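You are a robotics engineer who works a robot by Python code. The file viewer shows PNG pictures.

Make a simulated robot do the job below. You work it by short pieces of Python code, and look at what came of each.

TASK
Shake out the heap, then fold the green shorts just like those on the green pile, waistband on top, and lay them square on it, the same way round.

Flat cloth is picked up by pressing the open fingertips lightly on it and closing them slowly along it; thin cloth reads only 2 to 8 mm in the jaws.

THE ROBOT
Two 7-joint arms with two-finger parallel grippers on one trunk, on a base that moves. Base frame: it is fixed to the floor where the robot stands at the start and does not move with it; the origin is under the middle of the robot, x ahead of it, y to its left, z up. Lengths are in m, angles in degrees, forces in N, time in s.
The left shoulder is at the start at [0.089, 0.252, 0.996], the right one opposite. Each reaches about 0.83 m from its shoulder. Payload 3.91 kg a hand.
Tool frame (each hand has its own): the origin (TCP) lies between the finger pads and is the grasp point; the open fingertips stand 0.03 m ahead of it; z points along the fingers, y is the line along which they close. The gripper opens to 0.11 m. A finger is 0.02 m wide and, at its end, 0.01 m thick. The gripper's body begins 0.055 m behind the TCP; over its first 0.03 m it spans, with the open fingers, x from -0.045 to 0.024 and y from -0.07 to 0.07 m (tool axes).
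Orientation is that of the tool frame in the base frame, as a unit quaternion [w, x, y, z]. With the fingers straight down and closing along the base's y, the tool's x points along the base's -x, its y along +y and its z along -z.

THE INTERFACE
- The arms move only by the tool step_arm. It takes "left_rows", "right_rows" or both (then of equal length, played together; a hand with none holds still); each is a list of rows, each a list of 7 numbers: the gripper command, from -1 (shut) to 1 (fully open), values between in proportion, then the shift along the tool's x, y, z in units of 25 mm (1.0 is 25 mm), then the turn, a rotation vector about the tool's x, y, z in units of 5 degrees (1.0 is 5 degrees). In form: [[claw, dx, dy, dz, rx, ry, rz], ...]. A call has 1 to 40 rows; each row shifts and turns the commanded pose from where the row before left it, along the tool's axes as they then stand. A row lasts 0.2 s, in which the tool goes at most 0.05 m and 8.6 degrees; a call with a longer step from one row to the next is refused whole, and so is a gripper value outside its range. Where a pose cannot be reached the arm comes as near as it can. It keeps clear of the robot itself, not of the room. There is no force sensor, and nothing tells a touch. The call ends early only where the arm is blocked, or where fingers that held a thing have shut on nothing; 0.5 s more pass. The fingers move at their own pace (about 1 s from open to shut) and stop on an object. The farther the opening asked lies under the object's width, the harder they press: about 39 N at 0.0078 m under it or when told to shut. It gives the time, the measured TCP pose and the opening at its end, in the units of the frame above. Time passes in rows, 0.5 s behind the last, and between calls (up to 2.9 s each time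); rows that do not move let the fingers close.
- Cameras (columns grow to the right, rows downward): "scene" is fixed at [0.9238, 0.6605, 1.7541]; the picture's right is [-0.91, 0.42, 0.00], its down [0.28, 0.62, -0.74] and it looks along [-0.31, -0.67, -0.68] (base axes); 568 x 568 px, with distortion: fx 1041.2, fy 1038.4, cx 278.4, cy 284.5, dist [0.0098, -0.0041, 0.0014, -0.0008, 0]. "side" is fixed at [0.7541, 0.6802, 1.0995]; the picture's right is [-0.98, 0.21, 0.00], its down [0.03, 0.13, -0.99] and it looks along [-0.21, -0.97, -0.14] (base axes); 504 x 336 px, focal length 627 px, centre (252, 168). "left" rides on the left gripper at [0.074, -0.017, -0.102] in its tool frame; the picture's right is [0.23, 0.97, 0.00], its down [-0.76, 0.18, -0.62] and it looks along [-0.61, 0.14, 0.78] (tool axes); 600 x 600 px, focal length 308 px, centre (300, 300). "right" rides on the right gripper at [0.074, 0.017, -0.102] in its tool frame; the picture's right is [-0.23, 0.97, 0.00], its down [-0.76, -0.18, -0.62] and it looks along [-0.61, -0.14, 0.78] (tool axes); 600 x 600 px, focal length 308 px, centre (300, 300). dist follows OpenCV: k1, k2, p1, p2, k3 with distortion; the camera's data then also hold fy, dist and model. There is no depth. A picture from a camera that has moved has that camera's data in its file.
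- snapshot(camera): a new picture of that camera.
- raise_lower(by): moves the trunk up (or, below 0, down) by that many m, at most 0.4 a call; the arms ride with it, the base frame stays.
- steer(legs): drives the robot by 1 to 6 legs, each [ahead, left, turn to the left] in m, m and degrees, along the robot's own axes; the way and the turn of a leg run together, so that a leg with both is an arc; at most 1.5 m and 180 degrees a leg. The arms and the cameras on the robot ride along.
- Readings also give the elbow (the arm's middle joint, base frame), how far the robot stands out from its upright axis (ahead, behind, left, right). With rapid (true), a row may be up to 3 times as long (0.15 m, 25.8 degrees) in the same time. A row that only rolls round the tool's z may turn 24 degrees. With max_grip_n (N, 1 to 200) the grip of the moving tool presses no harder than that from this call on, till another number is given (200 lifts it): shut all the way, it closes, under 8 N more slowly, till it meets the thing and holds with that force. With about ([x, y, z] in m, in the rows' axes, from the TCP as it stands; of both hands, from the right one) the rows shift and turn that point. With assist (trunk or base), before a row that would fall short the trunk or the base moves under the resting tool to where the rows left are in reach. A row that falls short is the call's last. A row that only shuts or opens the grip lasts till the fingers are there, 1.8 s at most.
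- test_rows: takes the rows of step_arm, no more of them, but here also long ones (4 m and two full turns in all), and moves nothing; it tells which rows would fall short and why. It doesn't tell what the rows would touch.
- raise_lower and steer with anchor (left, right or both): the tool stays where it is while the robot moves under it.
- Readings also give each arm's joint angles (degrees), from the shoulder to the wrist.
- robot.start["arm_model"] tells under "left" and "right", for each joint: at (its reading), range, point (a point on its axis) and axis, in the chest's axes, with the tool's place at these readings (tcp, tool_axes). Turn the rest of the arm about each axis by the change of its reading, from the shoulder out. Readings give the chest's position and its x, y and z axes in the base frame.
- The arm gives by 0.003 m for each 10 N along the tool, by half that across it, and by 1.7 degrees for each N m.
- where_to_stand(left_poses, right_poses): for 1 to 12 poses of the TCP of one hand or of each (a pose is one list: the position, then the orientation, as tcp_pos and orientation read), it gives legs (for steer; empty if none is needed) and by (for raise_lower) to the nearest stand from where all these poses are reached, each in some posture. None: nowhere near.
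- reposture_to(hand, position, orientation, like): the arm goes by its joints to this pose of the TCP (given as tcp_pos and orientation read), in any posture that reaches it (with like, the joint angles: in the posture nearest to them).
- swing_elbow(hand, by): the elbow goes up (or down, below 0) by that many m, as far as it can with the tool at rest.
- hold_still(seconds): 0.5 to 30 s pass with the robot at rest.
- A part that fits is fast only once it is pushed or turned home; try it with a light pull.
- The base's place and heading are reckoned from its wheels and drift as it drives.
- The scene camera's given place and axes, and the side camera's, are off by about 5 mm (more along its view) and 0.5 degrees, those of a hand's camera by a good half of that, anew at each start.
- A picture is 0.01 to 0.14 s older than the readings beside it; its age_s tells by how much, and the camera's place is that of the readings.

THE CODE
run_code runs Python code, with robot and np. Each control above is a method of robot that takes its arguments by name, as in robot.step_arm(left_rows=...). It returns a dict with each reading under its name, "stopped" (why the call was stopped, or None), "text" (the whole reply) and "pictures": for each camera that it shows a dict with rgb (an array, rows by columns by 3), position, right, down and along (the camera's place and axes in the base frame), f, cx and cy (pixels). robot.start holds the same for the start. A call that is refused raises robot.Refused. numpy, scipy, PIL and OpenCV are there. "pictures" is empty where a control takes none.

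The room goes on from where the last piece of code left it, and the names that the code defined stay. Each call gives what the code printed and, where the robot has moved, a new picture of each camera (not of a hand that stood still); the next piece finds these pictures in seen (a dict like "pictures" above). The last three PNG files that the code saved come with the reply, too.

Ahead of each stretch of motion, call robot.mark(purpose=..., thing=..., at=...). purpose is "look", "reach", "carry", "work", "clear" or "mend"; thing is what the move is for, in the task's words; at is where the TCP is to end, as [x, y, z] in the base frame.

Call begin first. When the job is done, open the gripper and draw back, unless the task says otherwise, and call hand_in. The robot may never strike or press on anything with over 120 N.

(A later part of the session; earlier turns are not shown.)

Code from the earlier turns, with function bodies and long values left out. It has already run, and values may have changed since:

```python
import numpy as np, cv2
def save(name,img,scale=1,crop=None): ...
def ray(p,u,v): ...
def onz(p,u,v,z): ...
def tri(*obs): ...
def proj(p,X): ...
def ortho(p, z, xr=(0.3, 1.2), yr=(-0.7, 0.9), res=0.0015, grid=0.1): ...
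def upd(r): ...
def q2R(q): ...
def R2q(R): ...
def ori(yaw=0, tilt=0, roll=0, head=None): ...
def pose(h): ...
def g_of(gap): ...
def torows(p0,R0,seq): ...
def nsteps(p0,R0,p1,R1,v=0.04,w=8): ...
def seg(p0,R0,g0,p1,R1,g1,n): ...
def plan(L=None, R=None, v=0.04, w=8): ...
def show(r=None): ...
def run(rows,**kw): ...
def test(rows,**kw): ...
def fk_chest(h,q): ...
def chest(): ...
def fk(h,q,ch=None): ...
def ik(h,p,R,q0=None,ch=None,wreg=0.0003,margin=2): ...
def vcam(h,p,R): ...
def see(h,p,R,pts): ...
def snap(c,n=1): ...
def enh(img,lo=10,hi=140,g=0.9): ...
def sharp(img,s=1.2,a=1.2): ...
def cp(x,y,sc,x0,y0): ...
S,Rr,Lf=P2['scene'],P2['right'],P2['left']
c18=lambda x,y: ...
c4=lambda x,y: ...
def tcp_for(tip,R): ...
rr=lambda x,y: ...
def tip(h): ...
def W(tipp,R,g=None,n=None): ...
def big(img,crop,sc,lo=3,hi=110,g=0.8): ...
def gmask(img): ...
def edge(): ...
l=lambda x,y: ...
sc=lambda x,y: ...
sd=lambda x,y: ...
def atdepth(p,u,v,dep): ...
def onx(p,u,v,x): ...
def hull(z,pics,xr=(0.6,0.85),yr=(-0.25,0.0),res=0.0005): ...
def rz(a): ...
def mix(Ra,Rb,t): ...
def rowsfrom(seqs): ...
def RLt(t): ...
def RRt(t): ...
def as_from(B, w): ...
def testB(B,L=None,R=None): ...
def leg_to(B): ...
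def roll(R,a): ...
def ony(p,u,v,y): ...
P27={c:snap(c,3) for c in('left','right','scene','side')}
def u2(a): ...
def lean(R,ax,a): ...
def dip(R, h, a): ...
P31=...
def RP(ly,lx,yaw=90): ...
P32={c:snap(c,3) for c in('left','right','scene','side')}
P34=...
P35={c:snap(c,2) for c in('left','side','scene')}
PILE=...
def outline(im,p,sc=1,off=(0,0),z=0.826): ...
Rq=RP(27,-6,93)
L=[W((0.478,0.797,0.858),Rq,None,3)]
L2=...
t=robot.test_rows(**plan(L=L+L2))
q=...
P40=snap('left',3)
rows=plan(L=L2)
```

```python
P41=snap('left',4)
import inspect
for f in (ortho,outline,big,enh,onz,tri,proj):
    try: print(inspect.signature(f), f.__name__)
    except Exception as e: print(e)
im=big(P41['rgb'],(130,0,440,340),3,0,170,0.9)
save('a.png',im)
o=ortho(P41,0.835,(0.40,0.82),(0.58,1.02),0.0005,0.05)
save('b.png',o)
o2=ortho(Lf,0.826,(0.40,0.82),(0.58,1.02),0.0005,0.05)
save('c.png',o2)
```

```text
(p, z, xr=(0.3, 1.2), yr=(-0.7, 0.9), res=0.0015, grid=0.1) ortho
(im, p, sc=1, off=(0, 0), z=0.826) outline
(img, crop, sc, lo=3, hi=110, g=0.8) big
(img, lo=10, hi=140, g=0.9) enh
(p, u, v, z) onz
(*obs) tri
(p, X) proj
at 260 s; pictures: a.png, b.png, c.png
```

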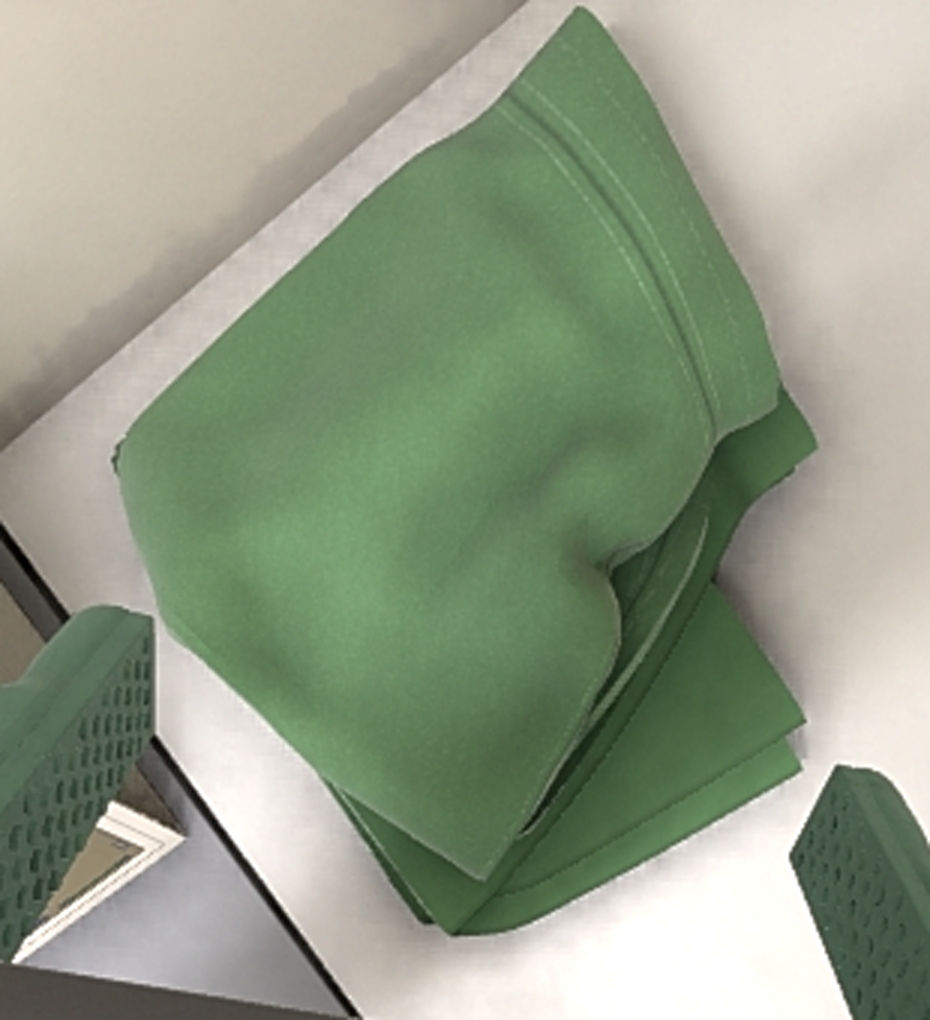

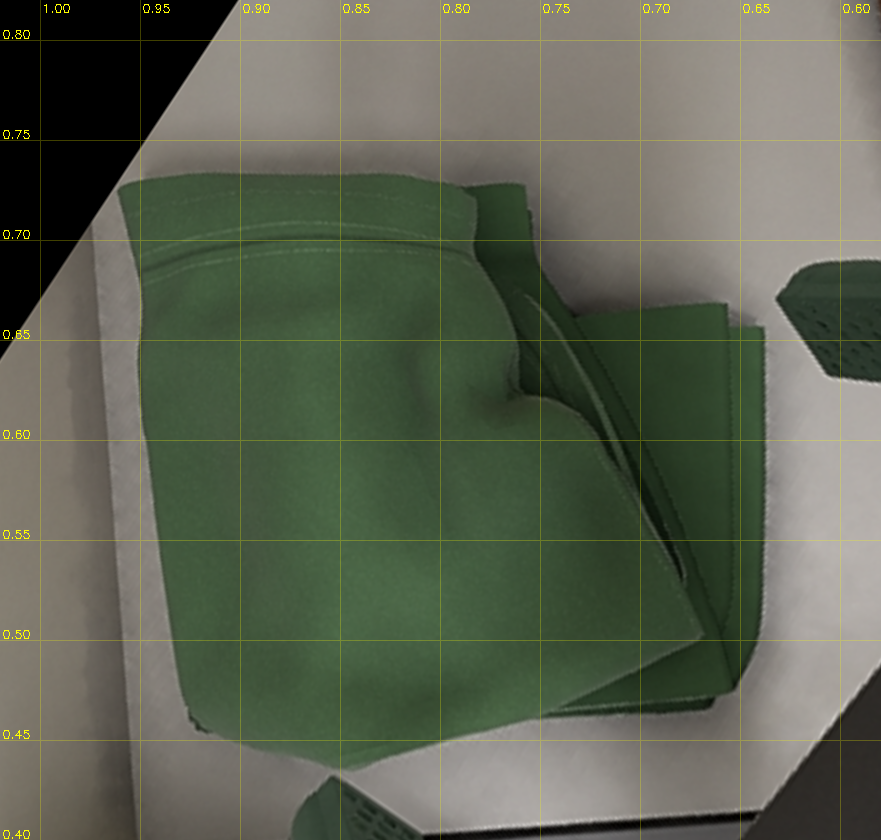

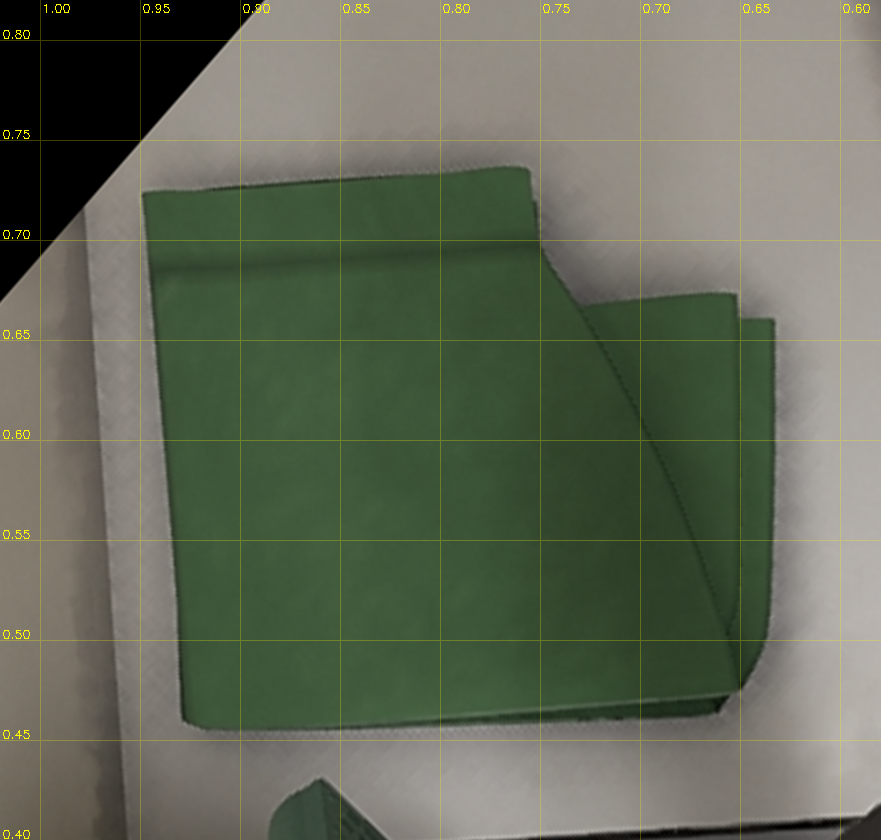

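```python
P41=snap('left',10)
im=big(P41['rgb'],(270,110,420,320),6,5,110,0.8)
save('a.png',im)
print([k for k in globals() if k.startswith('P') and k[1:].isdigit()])
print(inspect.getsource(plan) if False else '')
```

```text
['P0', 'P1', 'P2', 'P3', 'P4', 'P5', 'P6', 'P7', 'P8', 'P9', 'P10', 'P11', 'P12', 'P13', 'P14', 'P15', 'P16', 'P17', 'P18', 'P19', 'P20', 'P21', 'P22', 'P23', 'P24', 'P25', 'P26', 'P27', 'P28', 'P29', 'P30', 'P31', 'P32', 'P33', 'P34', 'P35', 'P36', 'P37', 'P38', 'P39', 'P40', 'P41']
at 260 s; pictures: a.png
```

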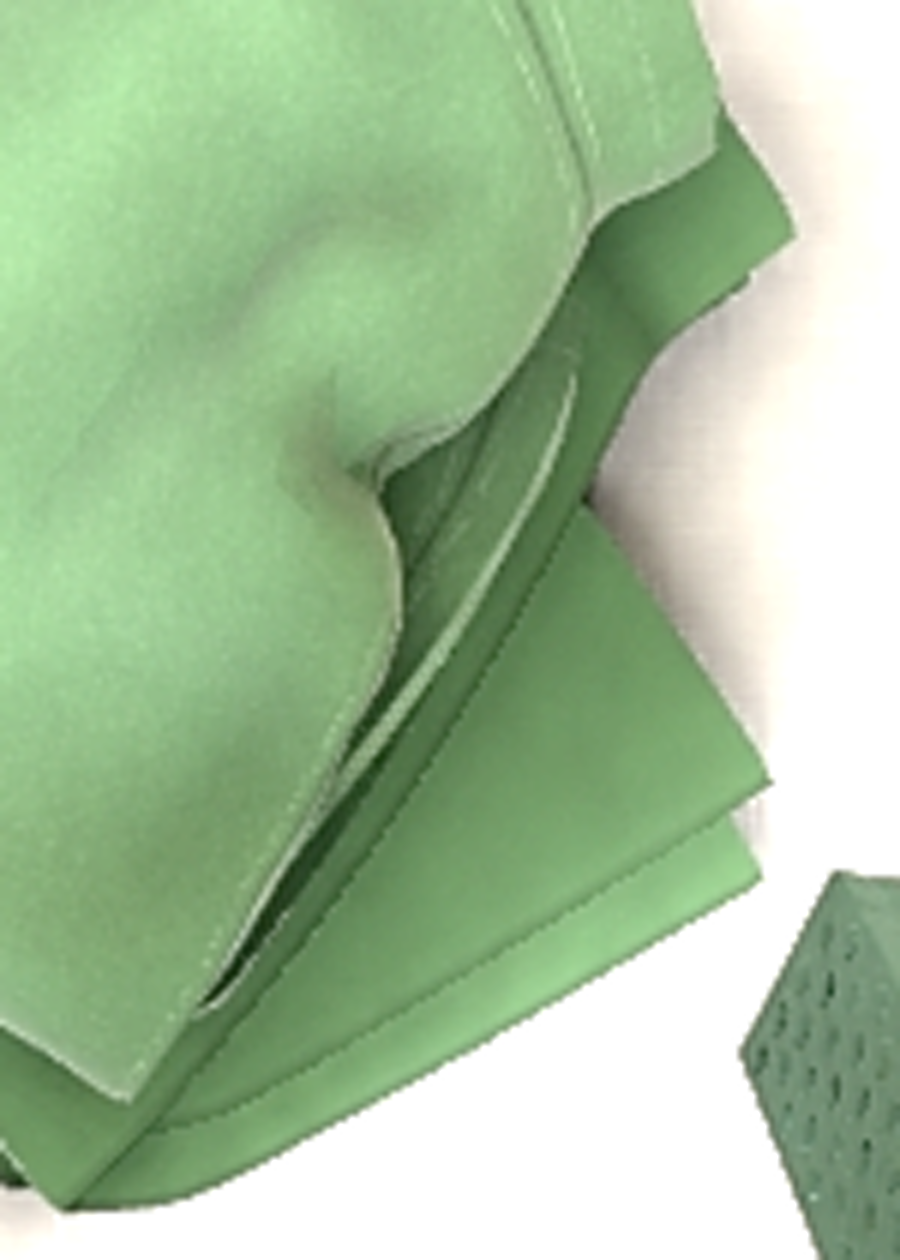

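```python
from PIL import Image, ImageDraw
def sheet(names,w=400):
    ims=[]
    for n in names:
        p=globals()[n]
        if 'rgb' not in p:
            print(n,list(p.keys())); p=list(p.values())[0]
        a=Image.fromarray(np.asarray(enh(p['rgb'],5,170,0.85)).astype('uint8')).resize((w,w))
        ImageDraw.Draw(a).text((5,5),n+' '+str(np.round(p['position'],2)),fill=(255,255,0))
        ims.append(np.asarray(a))
    while len(ims)%3: ims.append(np.zeros_like(ims[0]))
    return np.vstack([np.hstack(ims[i:i+3]) for i in range(0,len(ims),3)])
save('a.png',sheet(['P%d'%i for i in range(23,32)]))
save('b.png',sheet(['P%d'%i for i in range(32,41)]))
```

```text
P23 ['left', 'right']
P24 ['left', 'right', 'scene', 'side']
P25 ['left', 'right', 'scene', 'side']
P26 ['left', 'right', 'scene', 'side']
P27 ['left', 'right', 'scene', 'side']
P28 ['left', 'right']
P29 ['left', 'right']
P30 ['left', 'right', 'scene', 'side']
P31 ['left', 'right', 'scene', 'side']
P32 ['left', 'right', 'scene', 'side']
P33 ['right', 'side']
P34 ['right', 'side', 'scene']
P35 ['left', 'side', 'scene']
at 260 s; pictures: a.png, b.png
```

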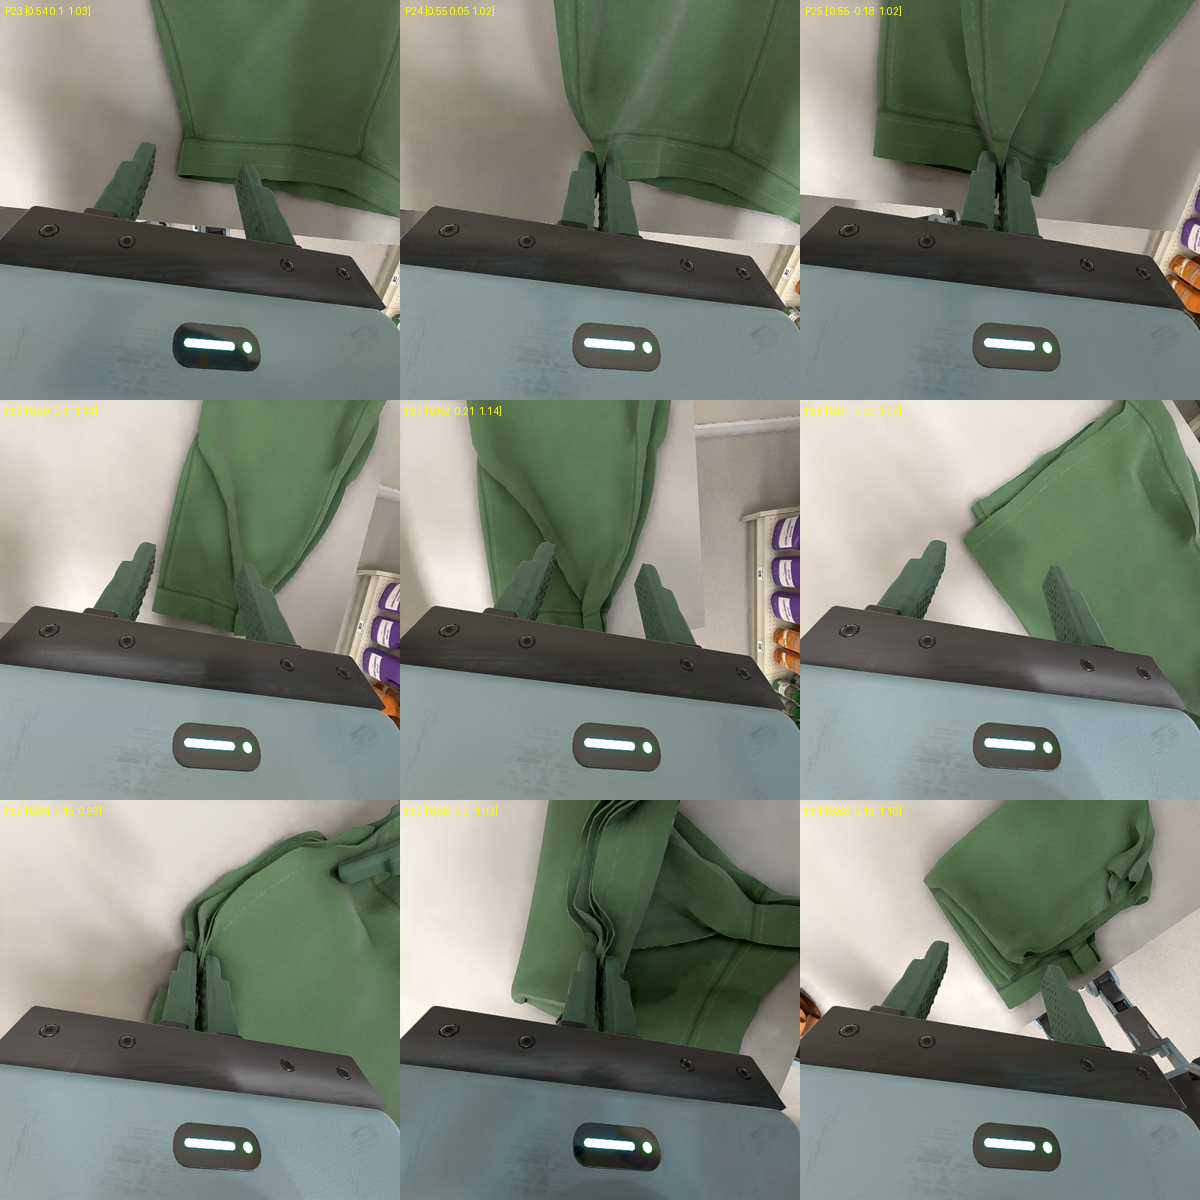

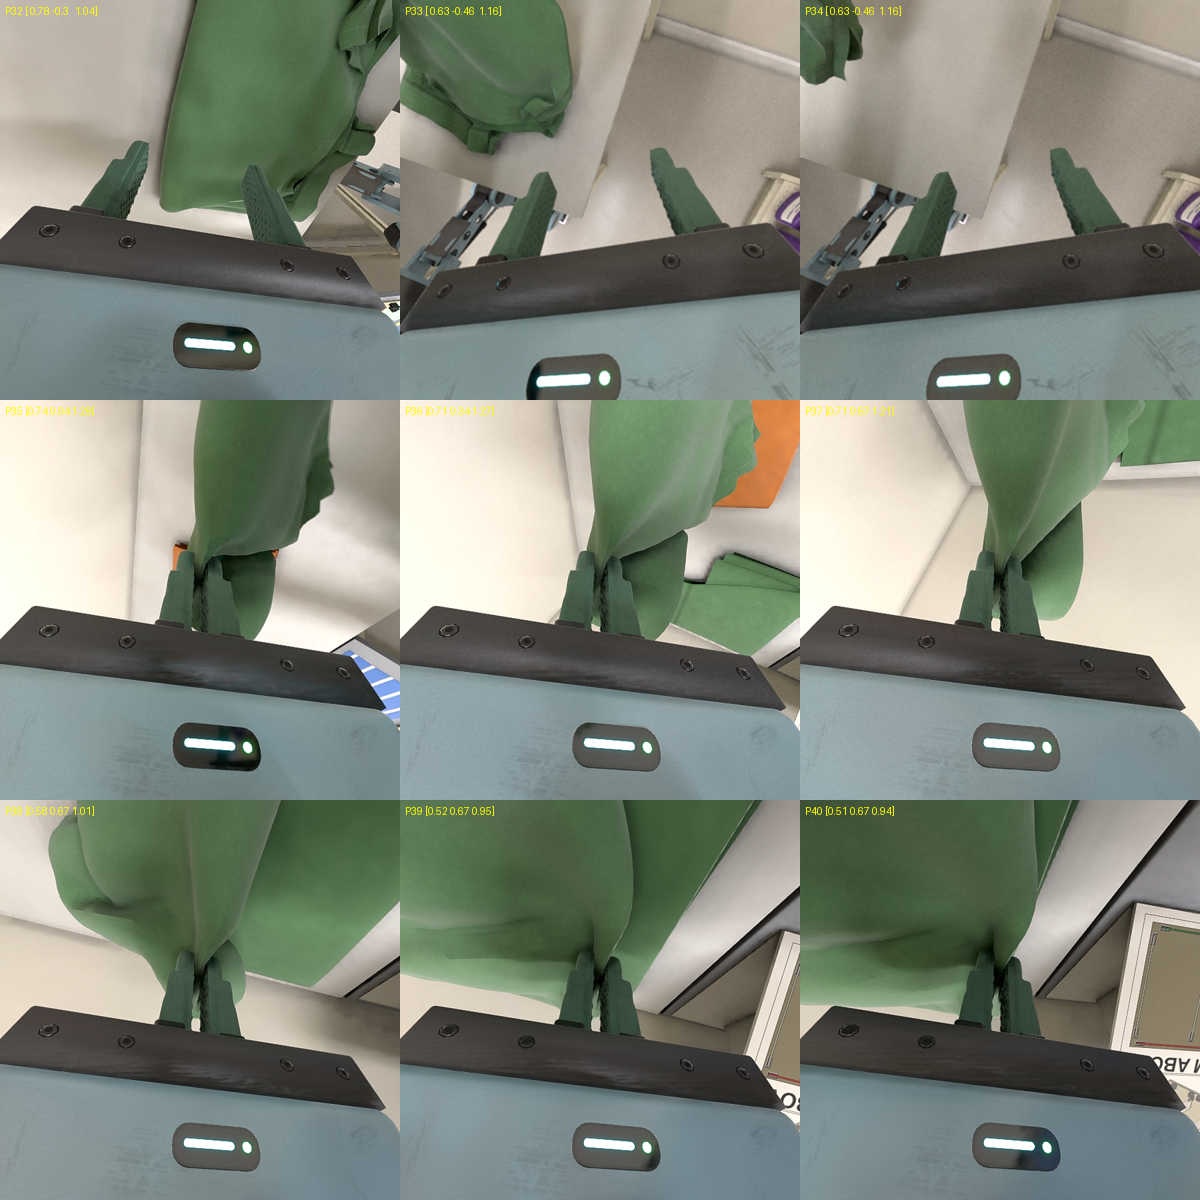

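```python
def o3(p,z,xr,yr,res=0.0007):
    q=dict(p); q['rgb']=np.asarray(enh(p['rgb'],5,150,0.85)).astype('uint8')
    return np.asarray(ortho(q,z,xr,yr,res,0.05))
xr=(0.42,1.05); yr=(-0.48,0.0)
save('a.png',np.hstack([o3(P27['left'],0.81,xr,yr),o3(P27['scene'],0.81,xr,yr)]))
save('b.png',np.hstack([o3(P31['left'],0.82,xr,yr),o3(P31['right'],0.82,xr,yr)]))
save('c.png',np.hstack([o3(P32['scene'],0.82,xr,yr),o3(P32['right'],0.82,xr,yr)]))
```

```text
at 260 s; pictures: a.png, b.png, c.png
```

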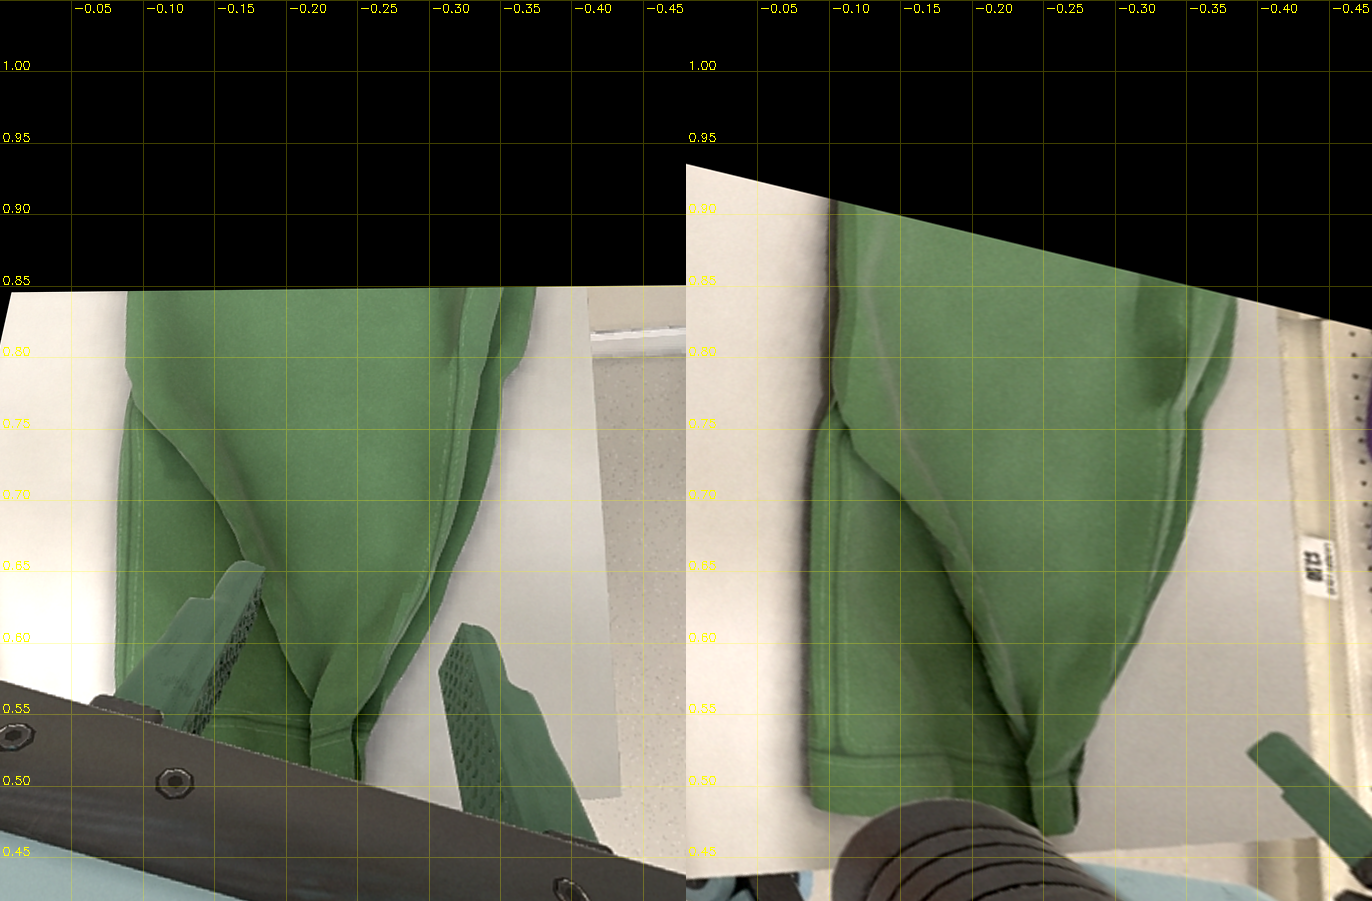

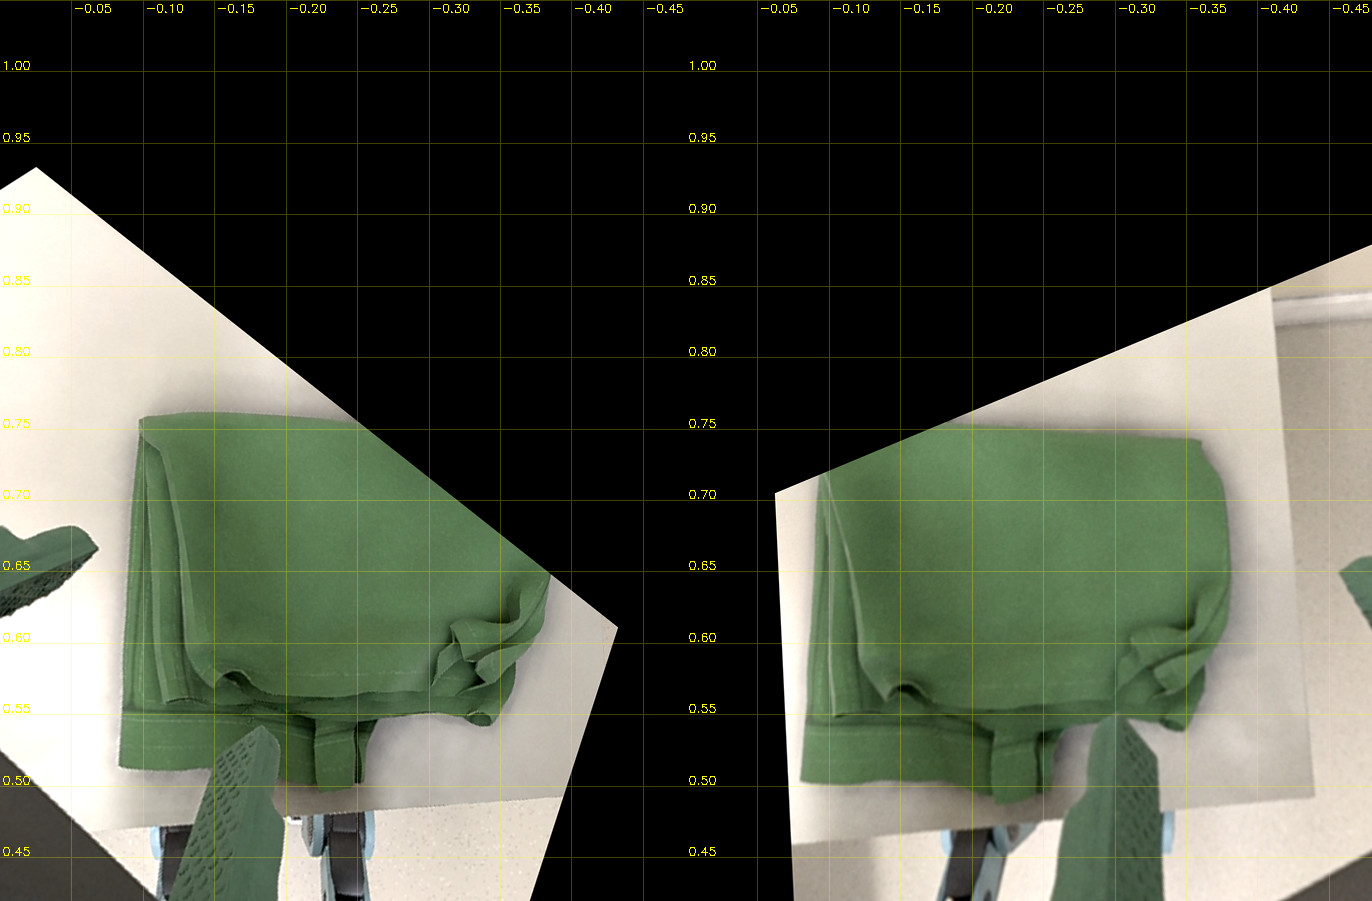

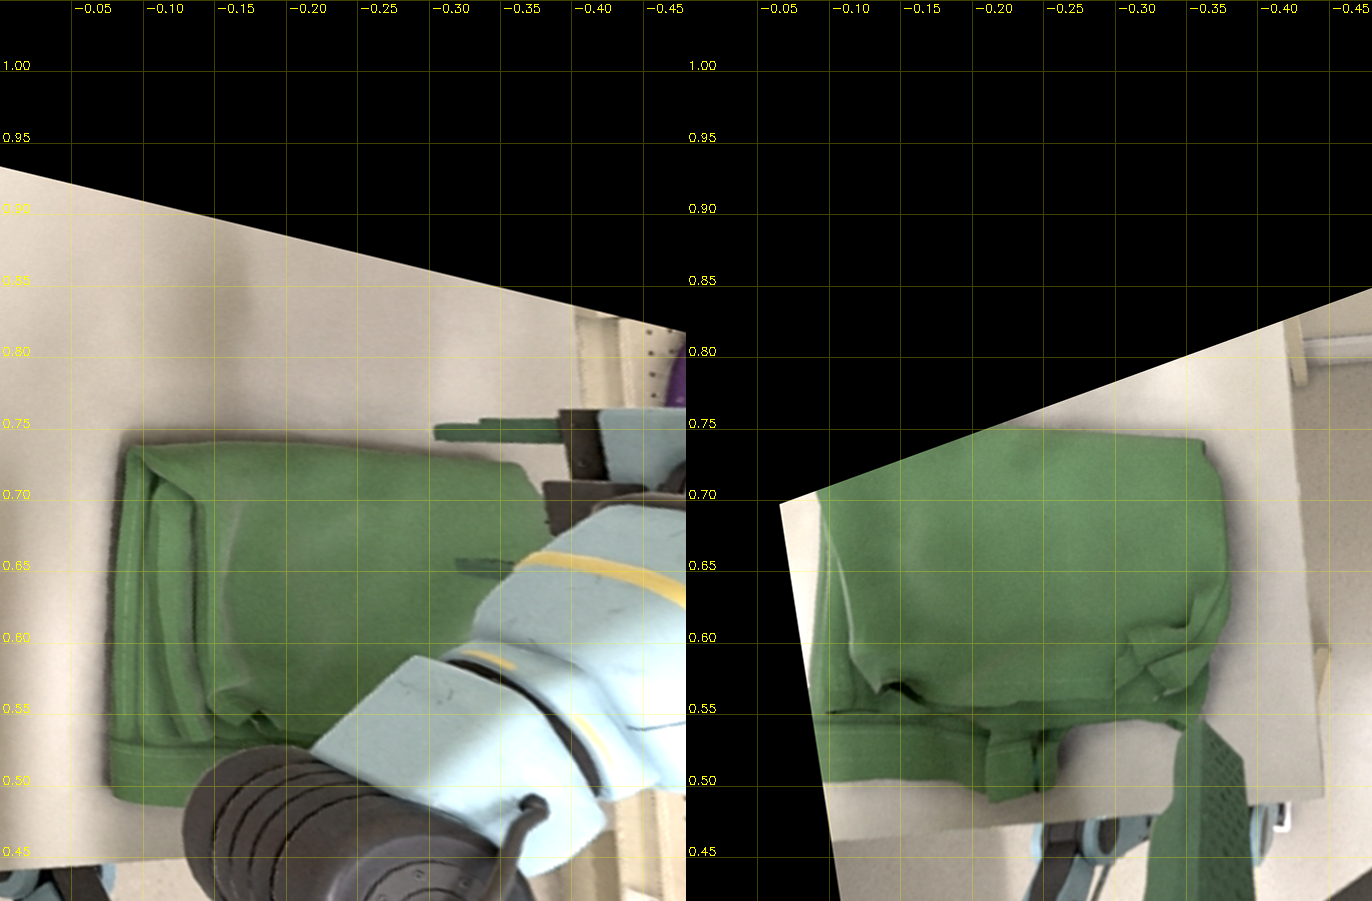

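```python
def campose(h,p,R):
    M=R.as_matrix()
    s=-1 if h=='left' else 1
    c=np.array(p)+M@np.array([0.074,0.017*s,-0.102])
    return dict(position=c,right=M@np.array([-0.23*s,0.97,0]),down=M@np.array([-0.76,-0.18*s,-0.62]),along=M@np.array([-0.61,-0.14*s,0.78]),f=308,cx=300,cy=300)
for tp,R in [((0.62,0.685,0.885),RP(32,-8,100)),((0.63,0.69,0.88),RP(30,-10,105)),((0.62,0.70,0.89),RP(25,-5,105))]:
    w=W(tp,R,0.11)
    c=campose('left',w[0],R)
    print(np.round(w[0],3),'cam',np.round(c['position'],3),'along',np.round(c['along'],2))
    for X in [(0.67,0.757,0.835),(0.53,0.68,0.835),(0.62,0.765,0.85),(0.73,0.78,0.84),(0.67,0.655,0.826),(0.5,0.668,0.84)]:
        print('   ',X,np.round(proj(c,X)))
    print(robot.test_rows(**plan(L=[w]))['text'])
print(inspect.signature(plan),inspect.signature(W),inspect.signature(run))
```

```text
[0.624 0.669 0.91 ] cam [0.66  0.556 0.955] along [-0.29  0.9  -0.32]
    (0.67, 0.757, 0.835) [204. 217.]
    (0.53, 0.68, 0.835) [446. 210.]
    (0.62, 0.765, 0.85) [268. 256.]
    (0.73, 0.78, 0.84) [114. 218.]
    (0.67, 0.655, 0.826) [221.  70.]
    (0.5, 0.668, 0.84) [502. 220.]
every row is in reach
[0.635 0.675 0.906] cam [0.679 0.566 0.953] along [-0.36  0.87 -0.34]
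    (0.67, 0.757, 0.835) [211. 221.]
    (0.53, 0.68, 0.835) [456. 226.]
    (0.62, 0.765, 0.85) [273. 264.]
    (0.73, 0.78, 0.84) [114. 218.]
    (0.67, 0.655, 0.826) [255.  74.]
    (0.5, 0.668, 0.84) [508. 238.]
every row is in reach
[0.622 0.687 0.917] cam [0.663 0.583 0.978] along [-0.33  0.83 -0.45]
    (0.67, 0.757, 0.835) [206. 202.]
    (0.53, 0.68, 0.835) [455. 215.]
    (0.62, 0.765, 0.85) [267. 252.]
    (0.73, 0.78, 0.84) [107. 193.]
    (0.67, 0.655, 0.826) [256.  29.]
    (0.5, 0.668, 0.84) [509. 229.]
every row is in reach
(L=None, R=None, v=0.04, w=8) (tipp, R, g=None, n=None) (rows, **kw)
at 260 s; pictures: scene, side
```

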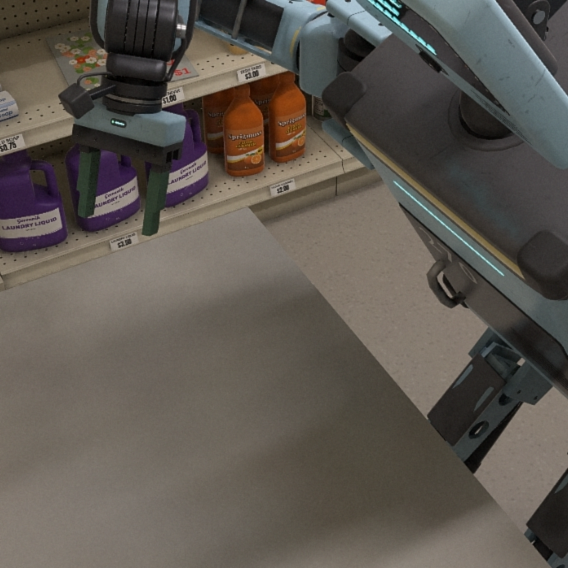

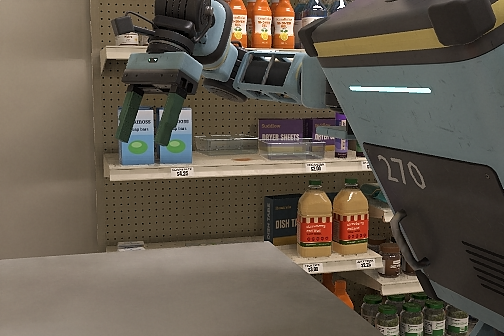

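```python
robot.mark(purpose='mend',thing='green shorts',at=[0.634,0.658,0.898])
w=W((0.63,0.675,0.874),RP(33,-8,102),0.11)
rows=plan(L=[w])
print(robot.test_rows(**rows)['text'])
run(rows)
P42=snap('left',8)
save('a.png',big(P42['rgb'],(50,60,600,380),2.4,5,130,0.8))
```

```text
every row is in reach
left [0.6337, 0.6587, 0.8985] z [-0.12  0.55 -0.83] y [-0.98 -0.17  0.03] gap 0.0616 q [121.4, 82.1, -99.8, 99.2, -122.6, 95.0, -70.4] elbow [0.351, 0.5741, 1.099]
right [0.7206, -0.233, 1.0402] z [ 0.32  0.29 -0.9 ] y [ 0.68 -0.73  0.  ] gap 0.0704 q [117.7, 75.4, -63.1, 136.8, -83.8, 85.0, 27.8] elbow [0.544, -0.5549, 1.112]
base [0.2863, -0.0169, 8.2] chest [0.3391, -0.011, 1.112] travel [-0.366, 0.148] t 264.1
at 264 s; pictures: scene, left, side, a.png
```

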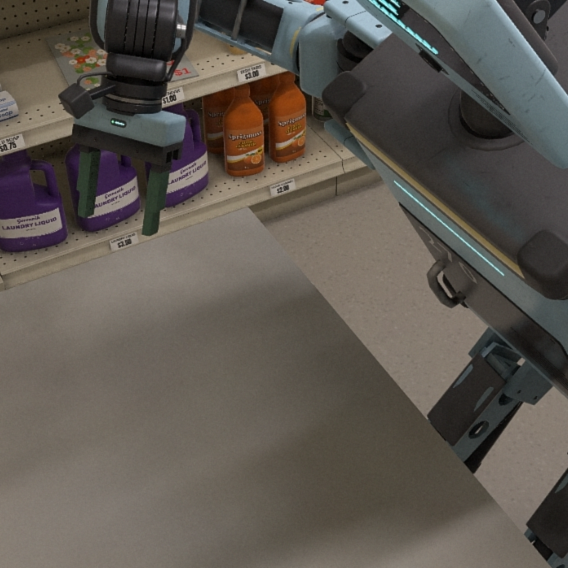

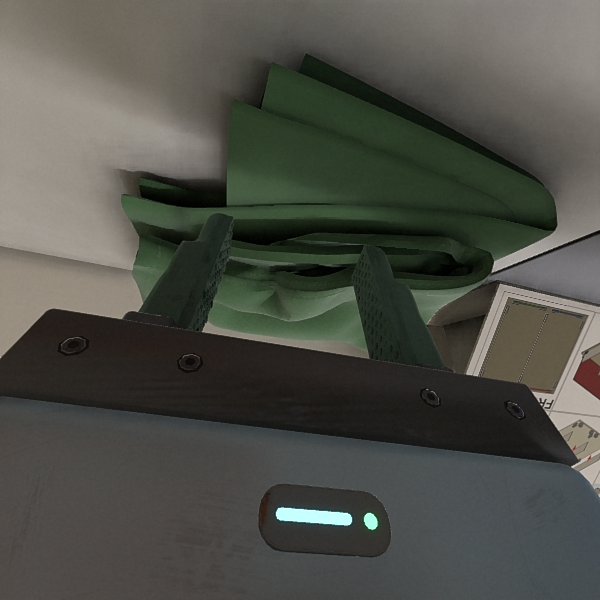

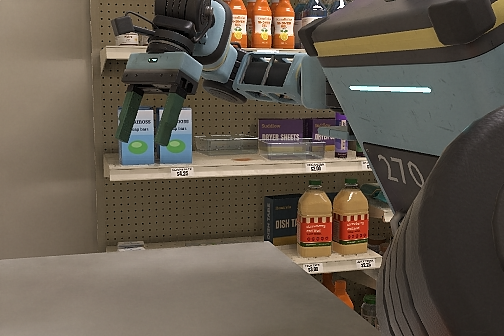

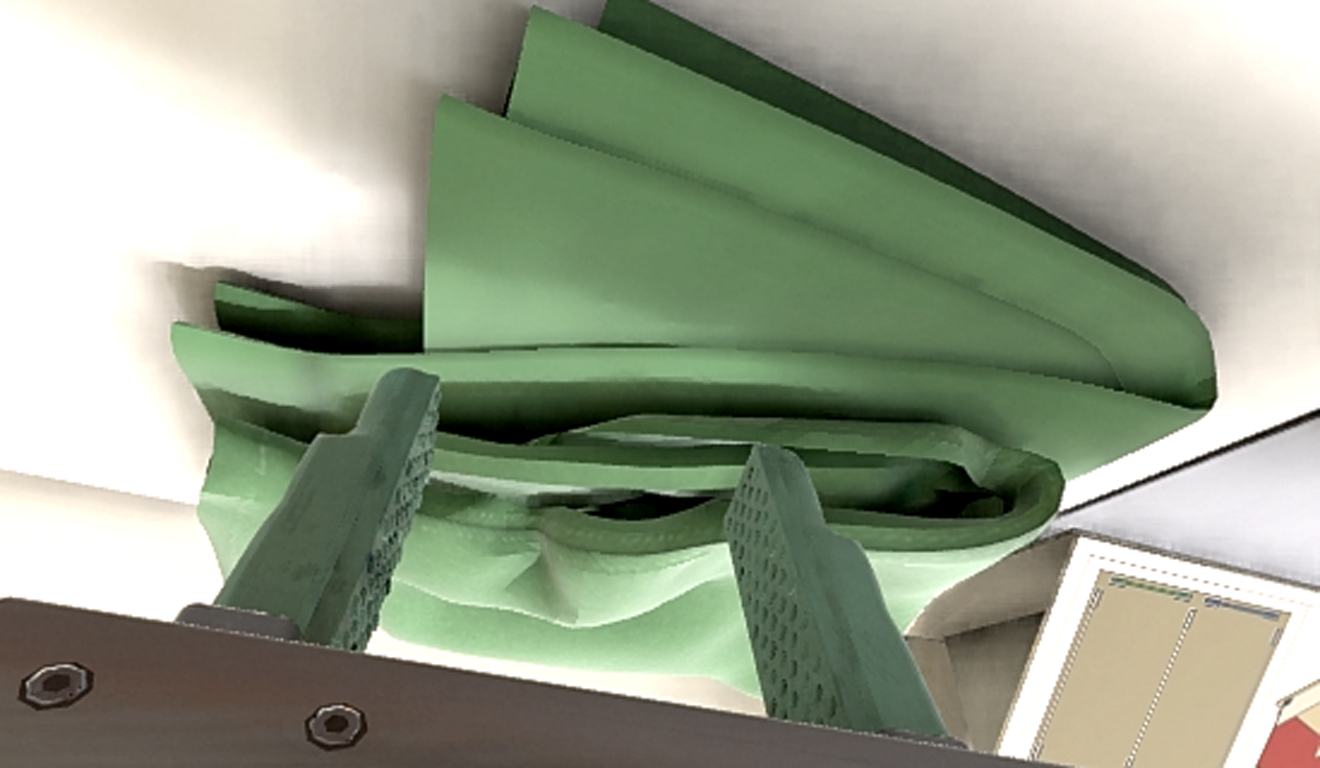

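```python
P42=snap('left',16)
a=np.asarray(big(P42['rgb'],(110,170,330,360),6,3,100,0.75))[::-1,::-1]
b=np.asarray(big(P42['rgb'],(290,170,510,360),6,3,100,0.75))[::-1,::-1]
save('a.png',b.copy()); save('b.png',a.copy())
```

```text
at 264 s; pictures: a.png, b.png
```

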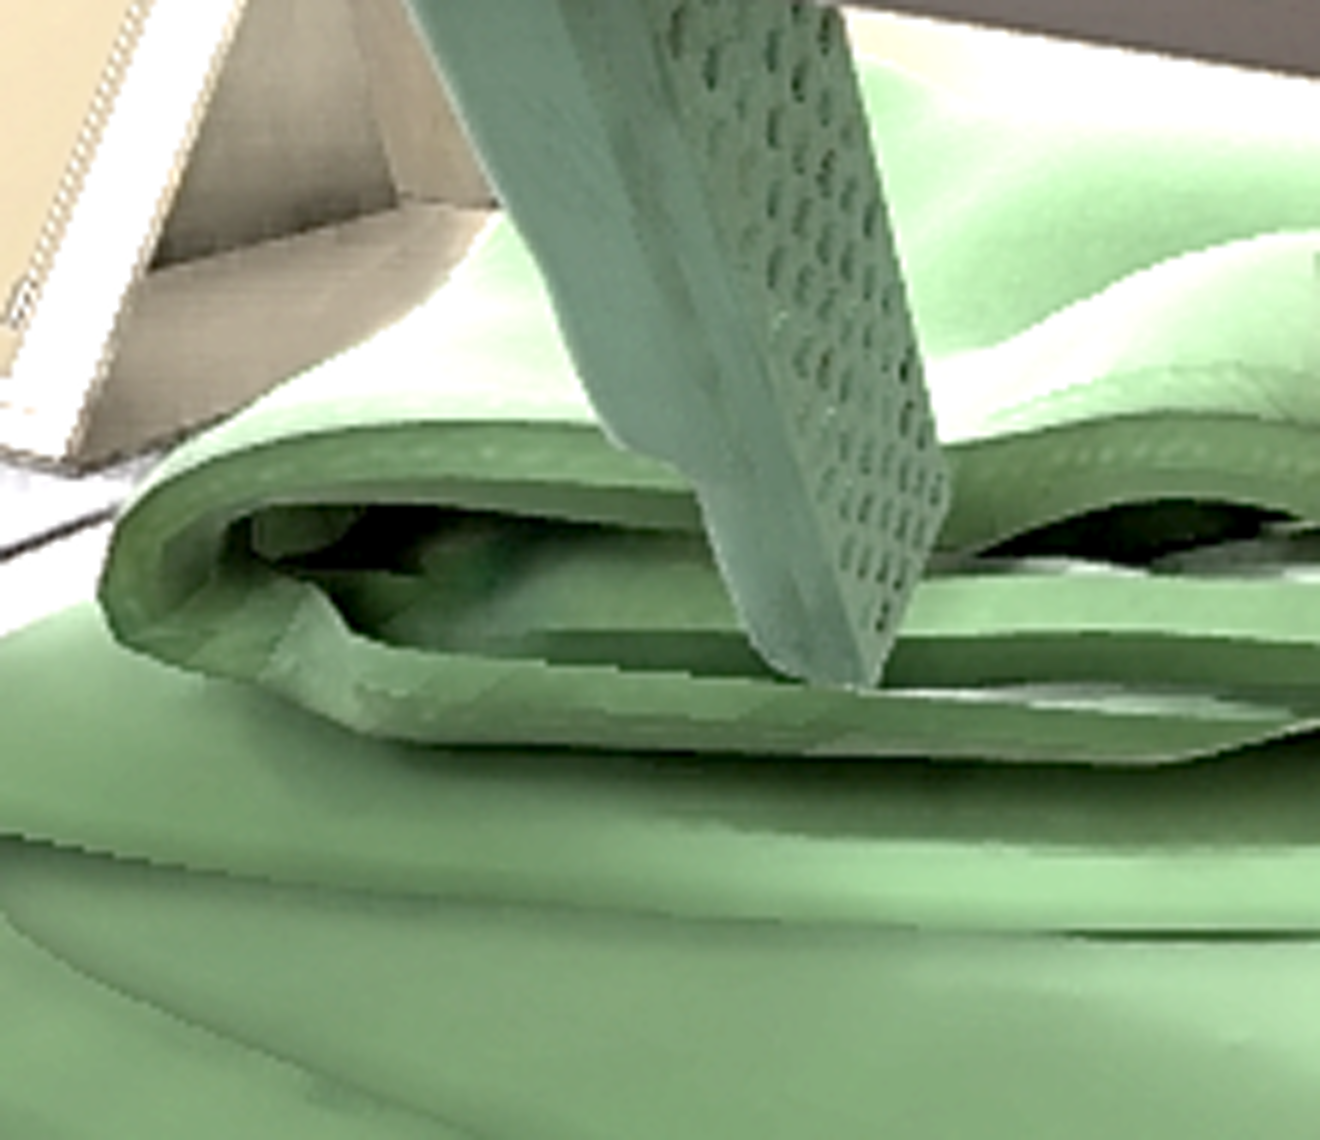

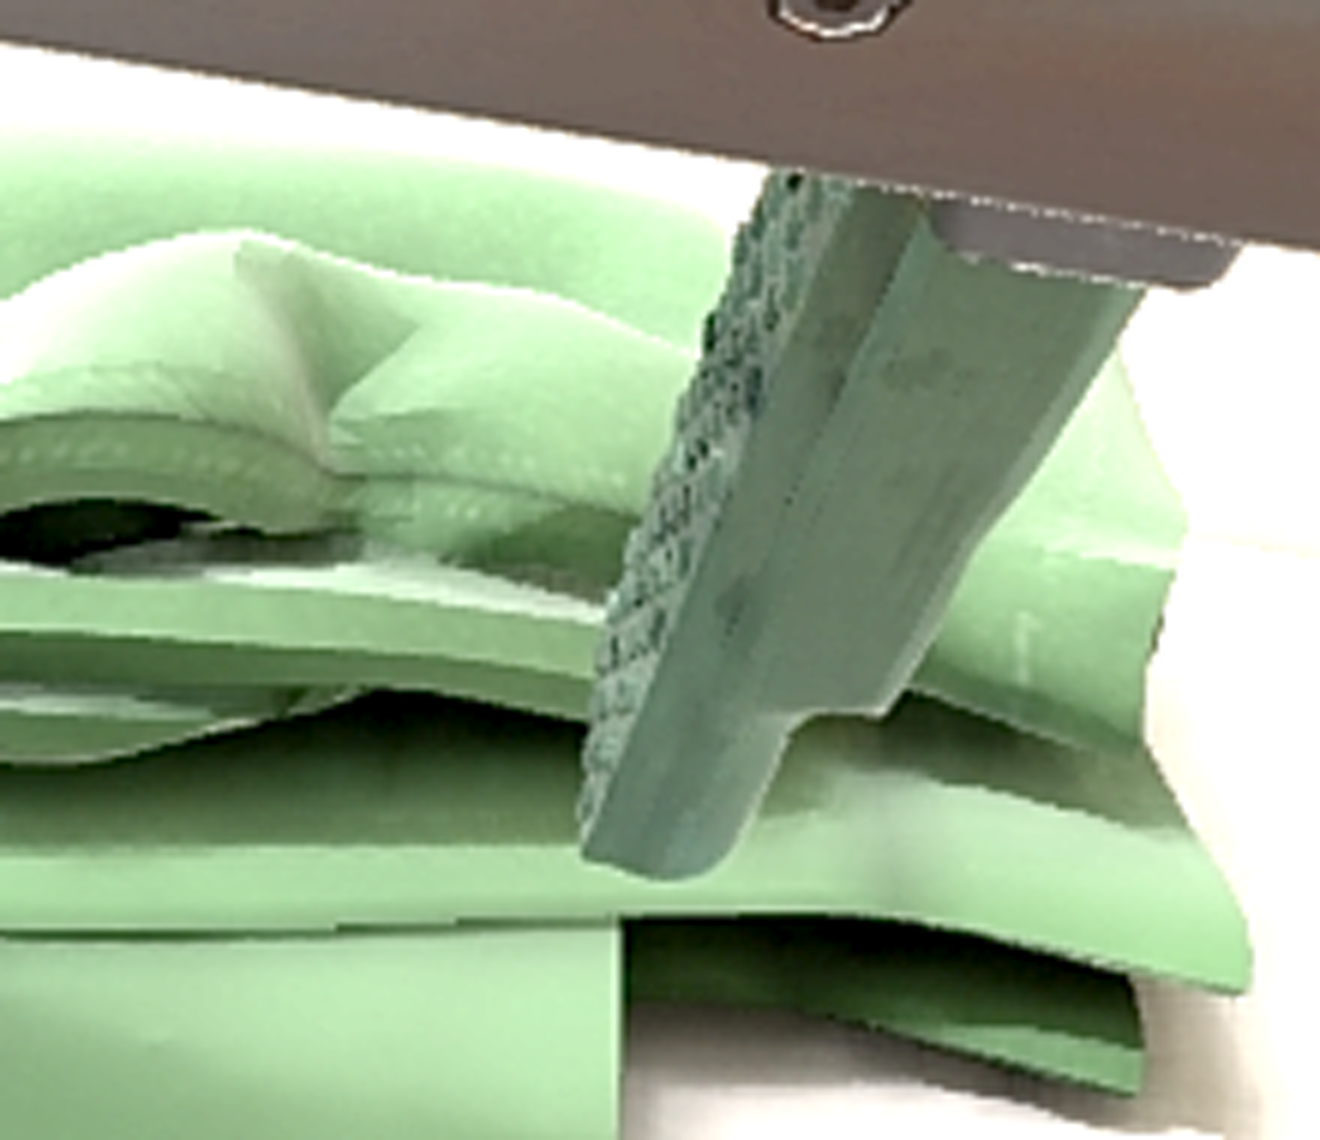

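```python
def ray(p,u,v):
    d=np.array(p['along'])+np.array(p['right'])*(u-p['cx'])/p['f']+np.array(p['down'])*(v-p['cy'])/p['f']
    return np.array(p['position']),d/np.linalg.norm(d)
def tri2(a,b):
    (o1,d1),(o2,d2)=a,b
    t=np.linalg.lstsq(np.c_[d1,-d2],o2-o1,rcond=None)[0]
    p1=o1+t[0]*d1;p2=o2+t[1]*d2
    return (p1+p2)/2,np.linalg.norm(p1-p2)
for n,a,b in [('fold corner',(291.5,293),(493,263)),('band r',(389,133),(133,270)),('dimple',(332,190),(276,283)),('pile band',(402,149),(122,195)),('pile hem',(398.5,240),(234,100)),('pile hem2',(397,256),(272,63)),('pile near',(281,311),(556,230))]:
    X,e=tri2(ray(P41,*a),ray(P42,*b)); print(n,np.round(X,4),round(e,4))
def dens(pts,n=30):
    pts=np.array(pts,float); out=[]
    for i in range(len(pts)-1):
        out+= [pts[i]+(pts[i+1]-pts[i])*t for t in np.linspace(0,1,n,endpoint=False)]
    return out+[pts[-1]]
def curve(A,B,name):
    print(name)
    Bd=dens(B)
    for a in A:
        res=[tri2(ray(P41,*a),ray(P42,*b)) for b in Bd]
        i=int(np.argmin([r[1] for r in res])); print('  ',np.round(a),np.round(Bd[i]),np.round(res[i][0],4),round(res[i][1],4))
f41=lambda x,y:(270+x/6,110+y/6)
fa=lambda x,y:(510-x/6,360-y/6)
fb=lambda x,y:(330-x/6,360-y/6)
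mid41=[f41(*p) for p in [(576,375),(562,440),(530,510),(480,590),(430,670),(385,740),(345,790)]]
mid42=[fb(900,690),fb(600,680),fb(400,655),fb(200,638),fb(0,632),fa(900,640),fa(540,632),fa(400,620)]
curve(mid41,mid42,'mid')
top41=[f41(*p) for p in [(590,235),(540,320),(480,410),(380,480),(402,580),(390,680),(330,790),(250,920),(200,1000),(130,1100)]]
top42=[fb(1170,570),fb(960,545),fb(640,515),fb(480,485),fb(335,475),fb(200,425),fb(60,412),fb(0,420),fa(950,450),fa(600,425),fa(400,425),fa(250,450),fa(140,505),fa(105,580)]
curve(top41,top42,'top')
bot41=[f41(*p) for p in [(360,790),(300,890),(250,970),(215,1008)]]
bot42=[fa(1320,725),fa(1160,762),fa(800,752),fa(400,740),fa(270,685)]
curve(bot41,bot42,'bot')
pe41=[f41(*p) for p in [(660,350),(585,495),(500,630),(400,790),(300,930),(200,1060)]]
pe42=[fb(1245,990),fb(1000,935),fb(800,913),fb(620,918),fb(0,933),fa(1000,930),fa(600,905),fa(300,880),fa(0,835)]
curve(pe41,pe42,'pile edge')
```

```text
fold corner [0.5059 0.669  0.849 ] 0.0002
band r [0.7154 0.7779 0.8654] 0.0067
dimple [0.6202 0.7571 0.8603] 0.0015
pile band [0.7333 0.7596 0.8208] 0.0019
pile hem [0.6734 0.6552 0.8185] 0.0022
pile hem2 [0.6619 0.6359 0.8141] 0.0023
pile near [0.474  0.651  0.8253] 0.0025
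mid
   [366. 172.] [210. 246.] [0.6713 0.7554 0.8443] 0.0001
   [364. 183.] [225. 247.] [0.6617 0.7449 0.8468] 0.0002
   [358. 195.] [246. 249.] [0.6485 0.7356 0.8489] 0.0003
   [350. 208.] [274. 252.] [0.6308 0.7264 0.8504] 0.0002
   [342. 222.] [304. 254.] [0.6129 0.7172 0.8511] 0.0001
   [334. 233.] [332. 255.] [0.597  0.7092 0.8507] 0.0
   [328. 242.] [354. 254.] [0.5839 0.7042 0.8486] 0.0002
top
   [368. 149.] [186. 271.] [0.684  0.7762 0.8589] 0.0005
   [360. 163.] [211. 273.] [0.6667 0.7669 0.8599] 0.0
   [350. 178.] [239. 277.] [0.647  0.7575 0.8618] 0.0
   [333. 190.] [273. 281.] [0.6225 0.7566 0.8591] 0.0001
   [337. 207.] [289. 286.] [0.6152 0.7354 0.8686] 0.0
   [335. 223.] [315. 291.] [0.6025 0.7187 0.8741] 0.0001
   [325. 242.] [356. 285.] [0.5806 0.7057 0.8693] 0.0001
   [312. 263.] [408. 289.] [0.5521 0.6907 0.87  ] 0.0004
   [303. 277.] [444. 289.] [0.5336 0.6811 0.8688] 0.0001
   [292. 293.] [492. 263.] [0.5061 0.6687 0.8494] 0.0005
bot
   [330. 242.] [351. 234.] [0.5875 0.7028 0.836 ] 0.0005
   [320. 258.] [394. 235.] [0.5637 0.6898 0.8363] 0.0004
   [312. 272.] [430. 236.] [0.5444 0.6798 0.8363] 0.0
   [306. 278.] [449. 239.] [0.5327 0.6762 0.8366] 0.0001
pile edge
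   [380. 168.] [181. 206.] [0.6957 0.7533 0.8207] 0.0001
   [368. 192.] [227. 207.] [0.6657 0.7342 0.8229] 0.0006
   [353. 215.] [278. 206.] [0.6344 0.718  0.8212] 0.0001
   [337. 242.] [343. 205.] [0.5964 0.698  0.8199] 0.0007
   [320. 265.] [410. 209.] [0.5586 0.6811 0.8205] 0.0004
   [303. 287.] [473. 215.] [0.5218 0.6665 0.8214] 0.0004
at 264 s; pictures: none, as the robot has not moved
```

```python
for z in (0.828,0.833,0.838):
    print(z,[np.round(onz(P42,*p,z)[:2],3).tolist() for p in [fa(400,740),fa(800,752),fa(1160,762),fa(1320,725),fb(280,712),fb(380,688)]])
print('mid lower', [np.round(onz(P42,*p,0.84)[:2],3).tolist() for p in [fb(0,682),fb(380,688),fb(590,720),fb(905,692),fb(1140,755)]])
from scipy.spatial.transform import Rotation as Rot
def VP(head,tilt):
    n=np.array([np.cos(np.radians(head)),np.sin(np.radians(head)),0]); t=np.radians(tilt)
    z=n*np.sin(t)+np.array([0,0,-np.cos(t)])
    x=np.array([n[1],-n[0],0])
    return Rot.from_matrix(np.c_[x,np.cross(z,x),z])
print(VP(112,45).as_matrix().round(2))
for hd in (100,112,120):
    w=W((0.64,0.695,0.852),VP(hd,45),g_of(0.04))
    print(hd,np.round(campose('left',w[0],w[1])['position'],3),robot.test_rows(**plan(L=[W((0.635,0.68,0.885),VP(hd-20,35),g_of(0.05)),w]))['text'])
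q=dict(P41); q['rgb']=np.asarray(enh(P41['rgb'],5,130,0.85)).astype('uint8')
save('a.png',ortho(q,0.85,(0.46,0.78),(0.60,0.86),0.0003,0.02))
q=dict(P41); 
save('b.png',np.hstack([np.asarray(big(P34['side']['rgb'],(0,0,504,336),1.5,5,170,0.9)),np.asarray(big(P35['side']['rgb'],(0,0,504,336),1.5,5,170,0.9))]))
save('c.png',np.hstack([P34['scene']['rgb'],P35['scene']['rgb']]))
```

```text
0.828 [[0.527, 0.687], [0.566, 0.707], [0.602, 0.726], [0.616, 0.745], [0.62, 0.75], [0.629, 0.764]]
0.833 [[0.533, 0.68], [0.57, 0.699], [0.606, 0.718], [0.619, 0.736], [0.622, 0.741], [0.631, 0.754]]
0.838 [[0.539, 0.674], [0.575, 0.692], [0.609, 0.71], [0.621, 0.727], [0.624, 0.732], [0.633, 0.744]]
mid lower [[0.595, 0.718], [0.634, 0.741], [0.658, 0.746], [0.693, 0.776], [0.72, 0.774]]
[[ 0.93  0.26 -0.26]
 [ 0.37 -0.66  0.66]
 [ 0.   -0.71 -0.71]]
100 [0.727 0.628 0.957] every row is in reach
112 [0.739 0.647 0.957] every row is in reach
120 [0.745 0.662 0.957] every row is in reach
at 264 s; pictures: scene, side, a.png, b.png, c.png
```

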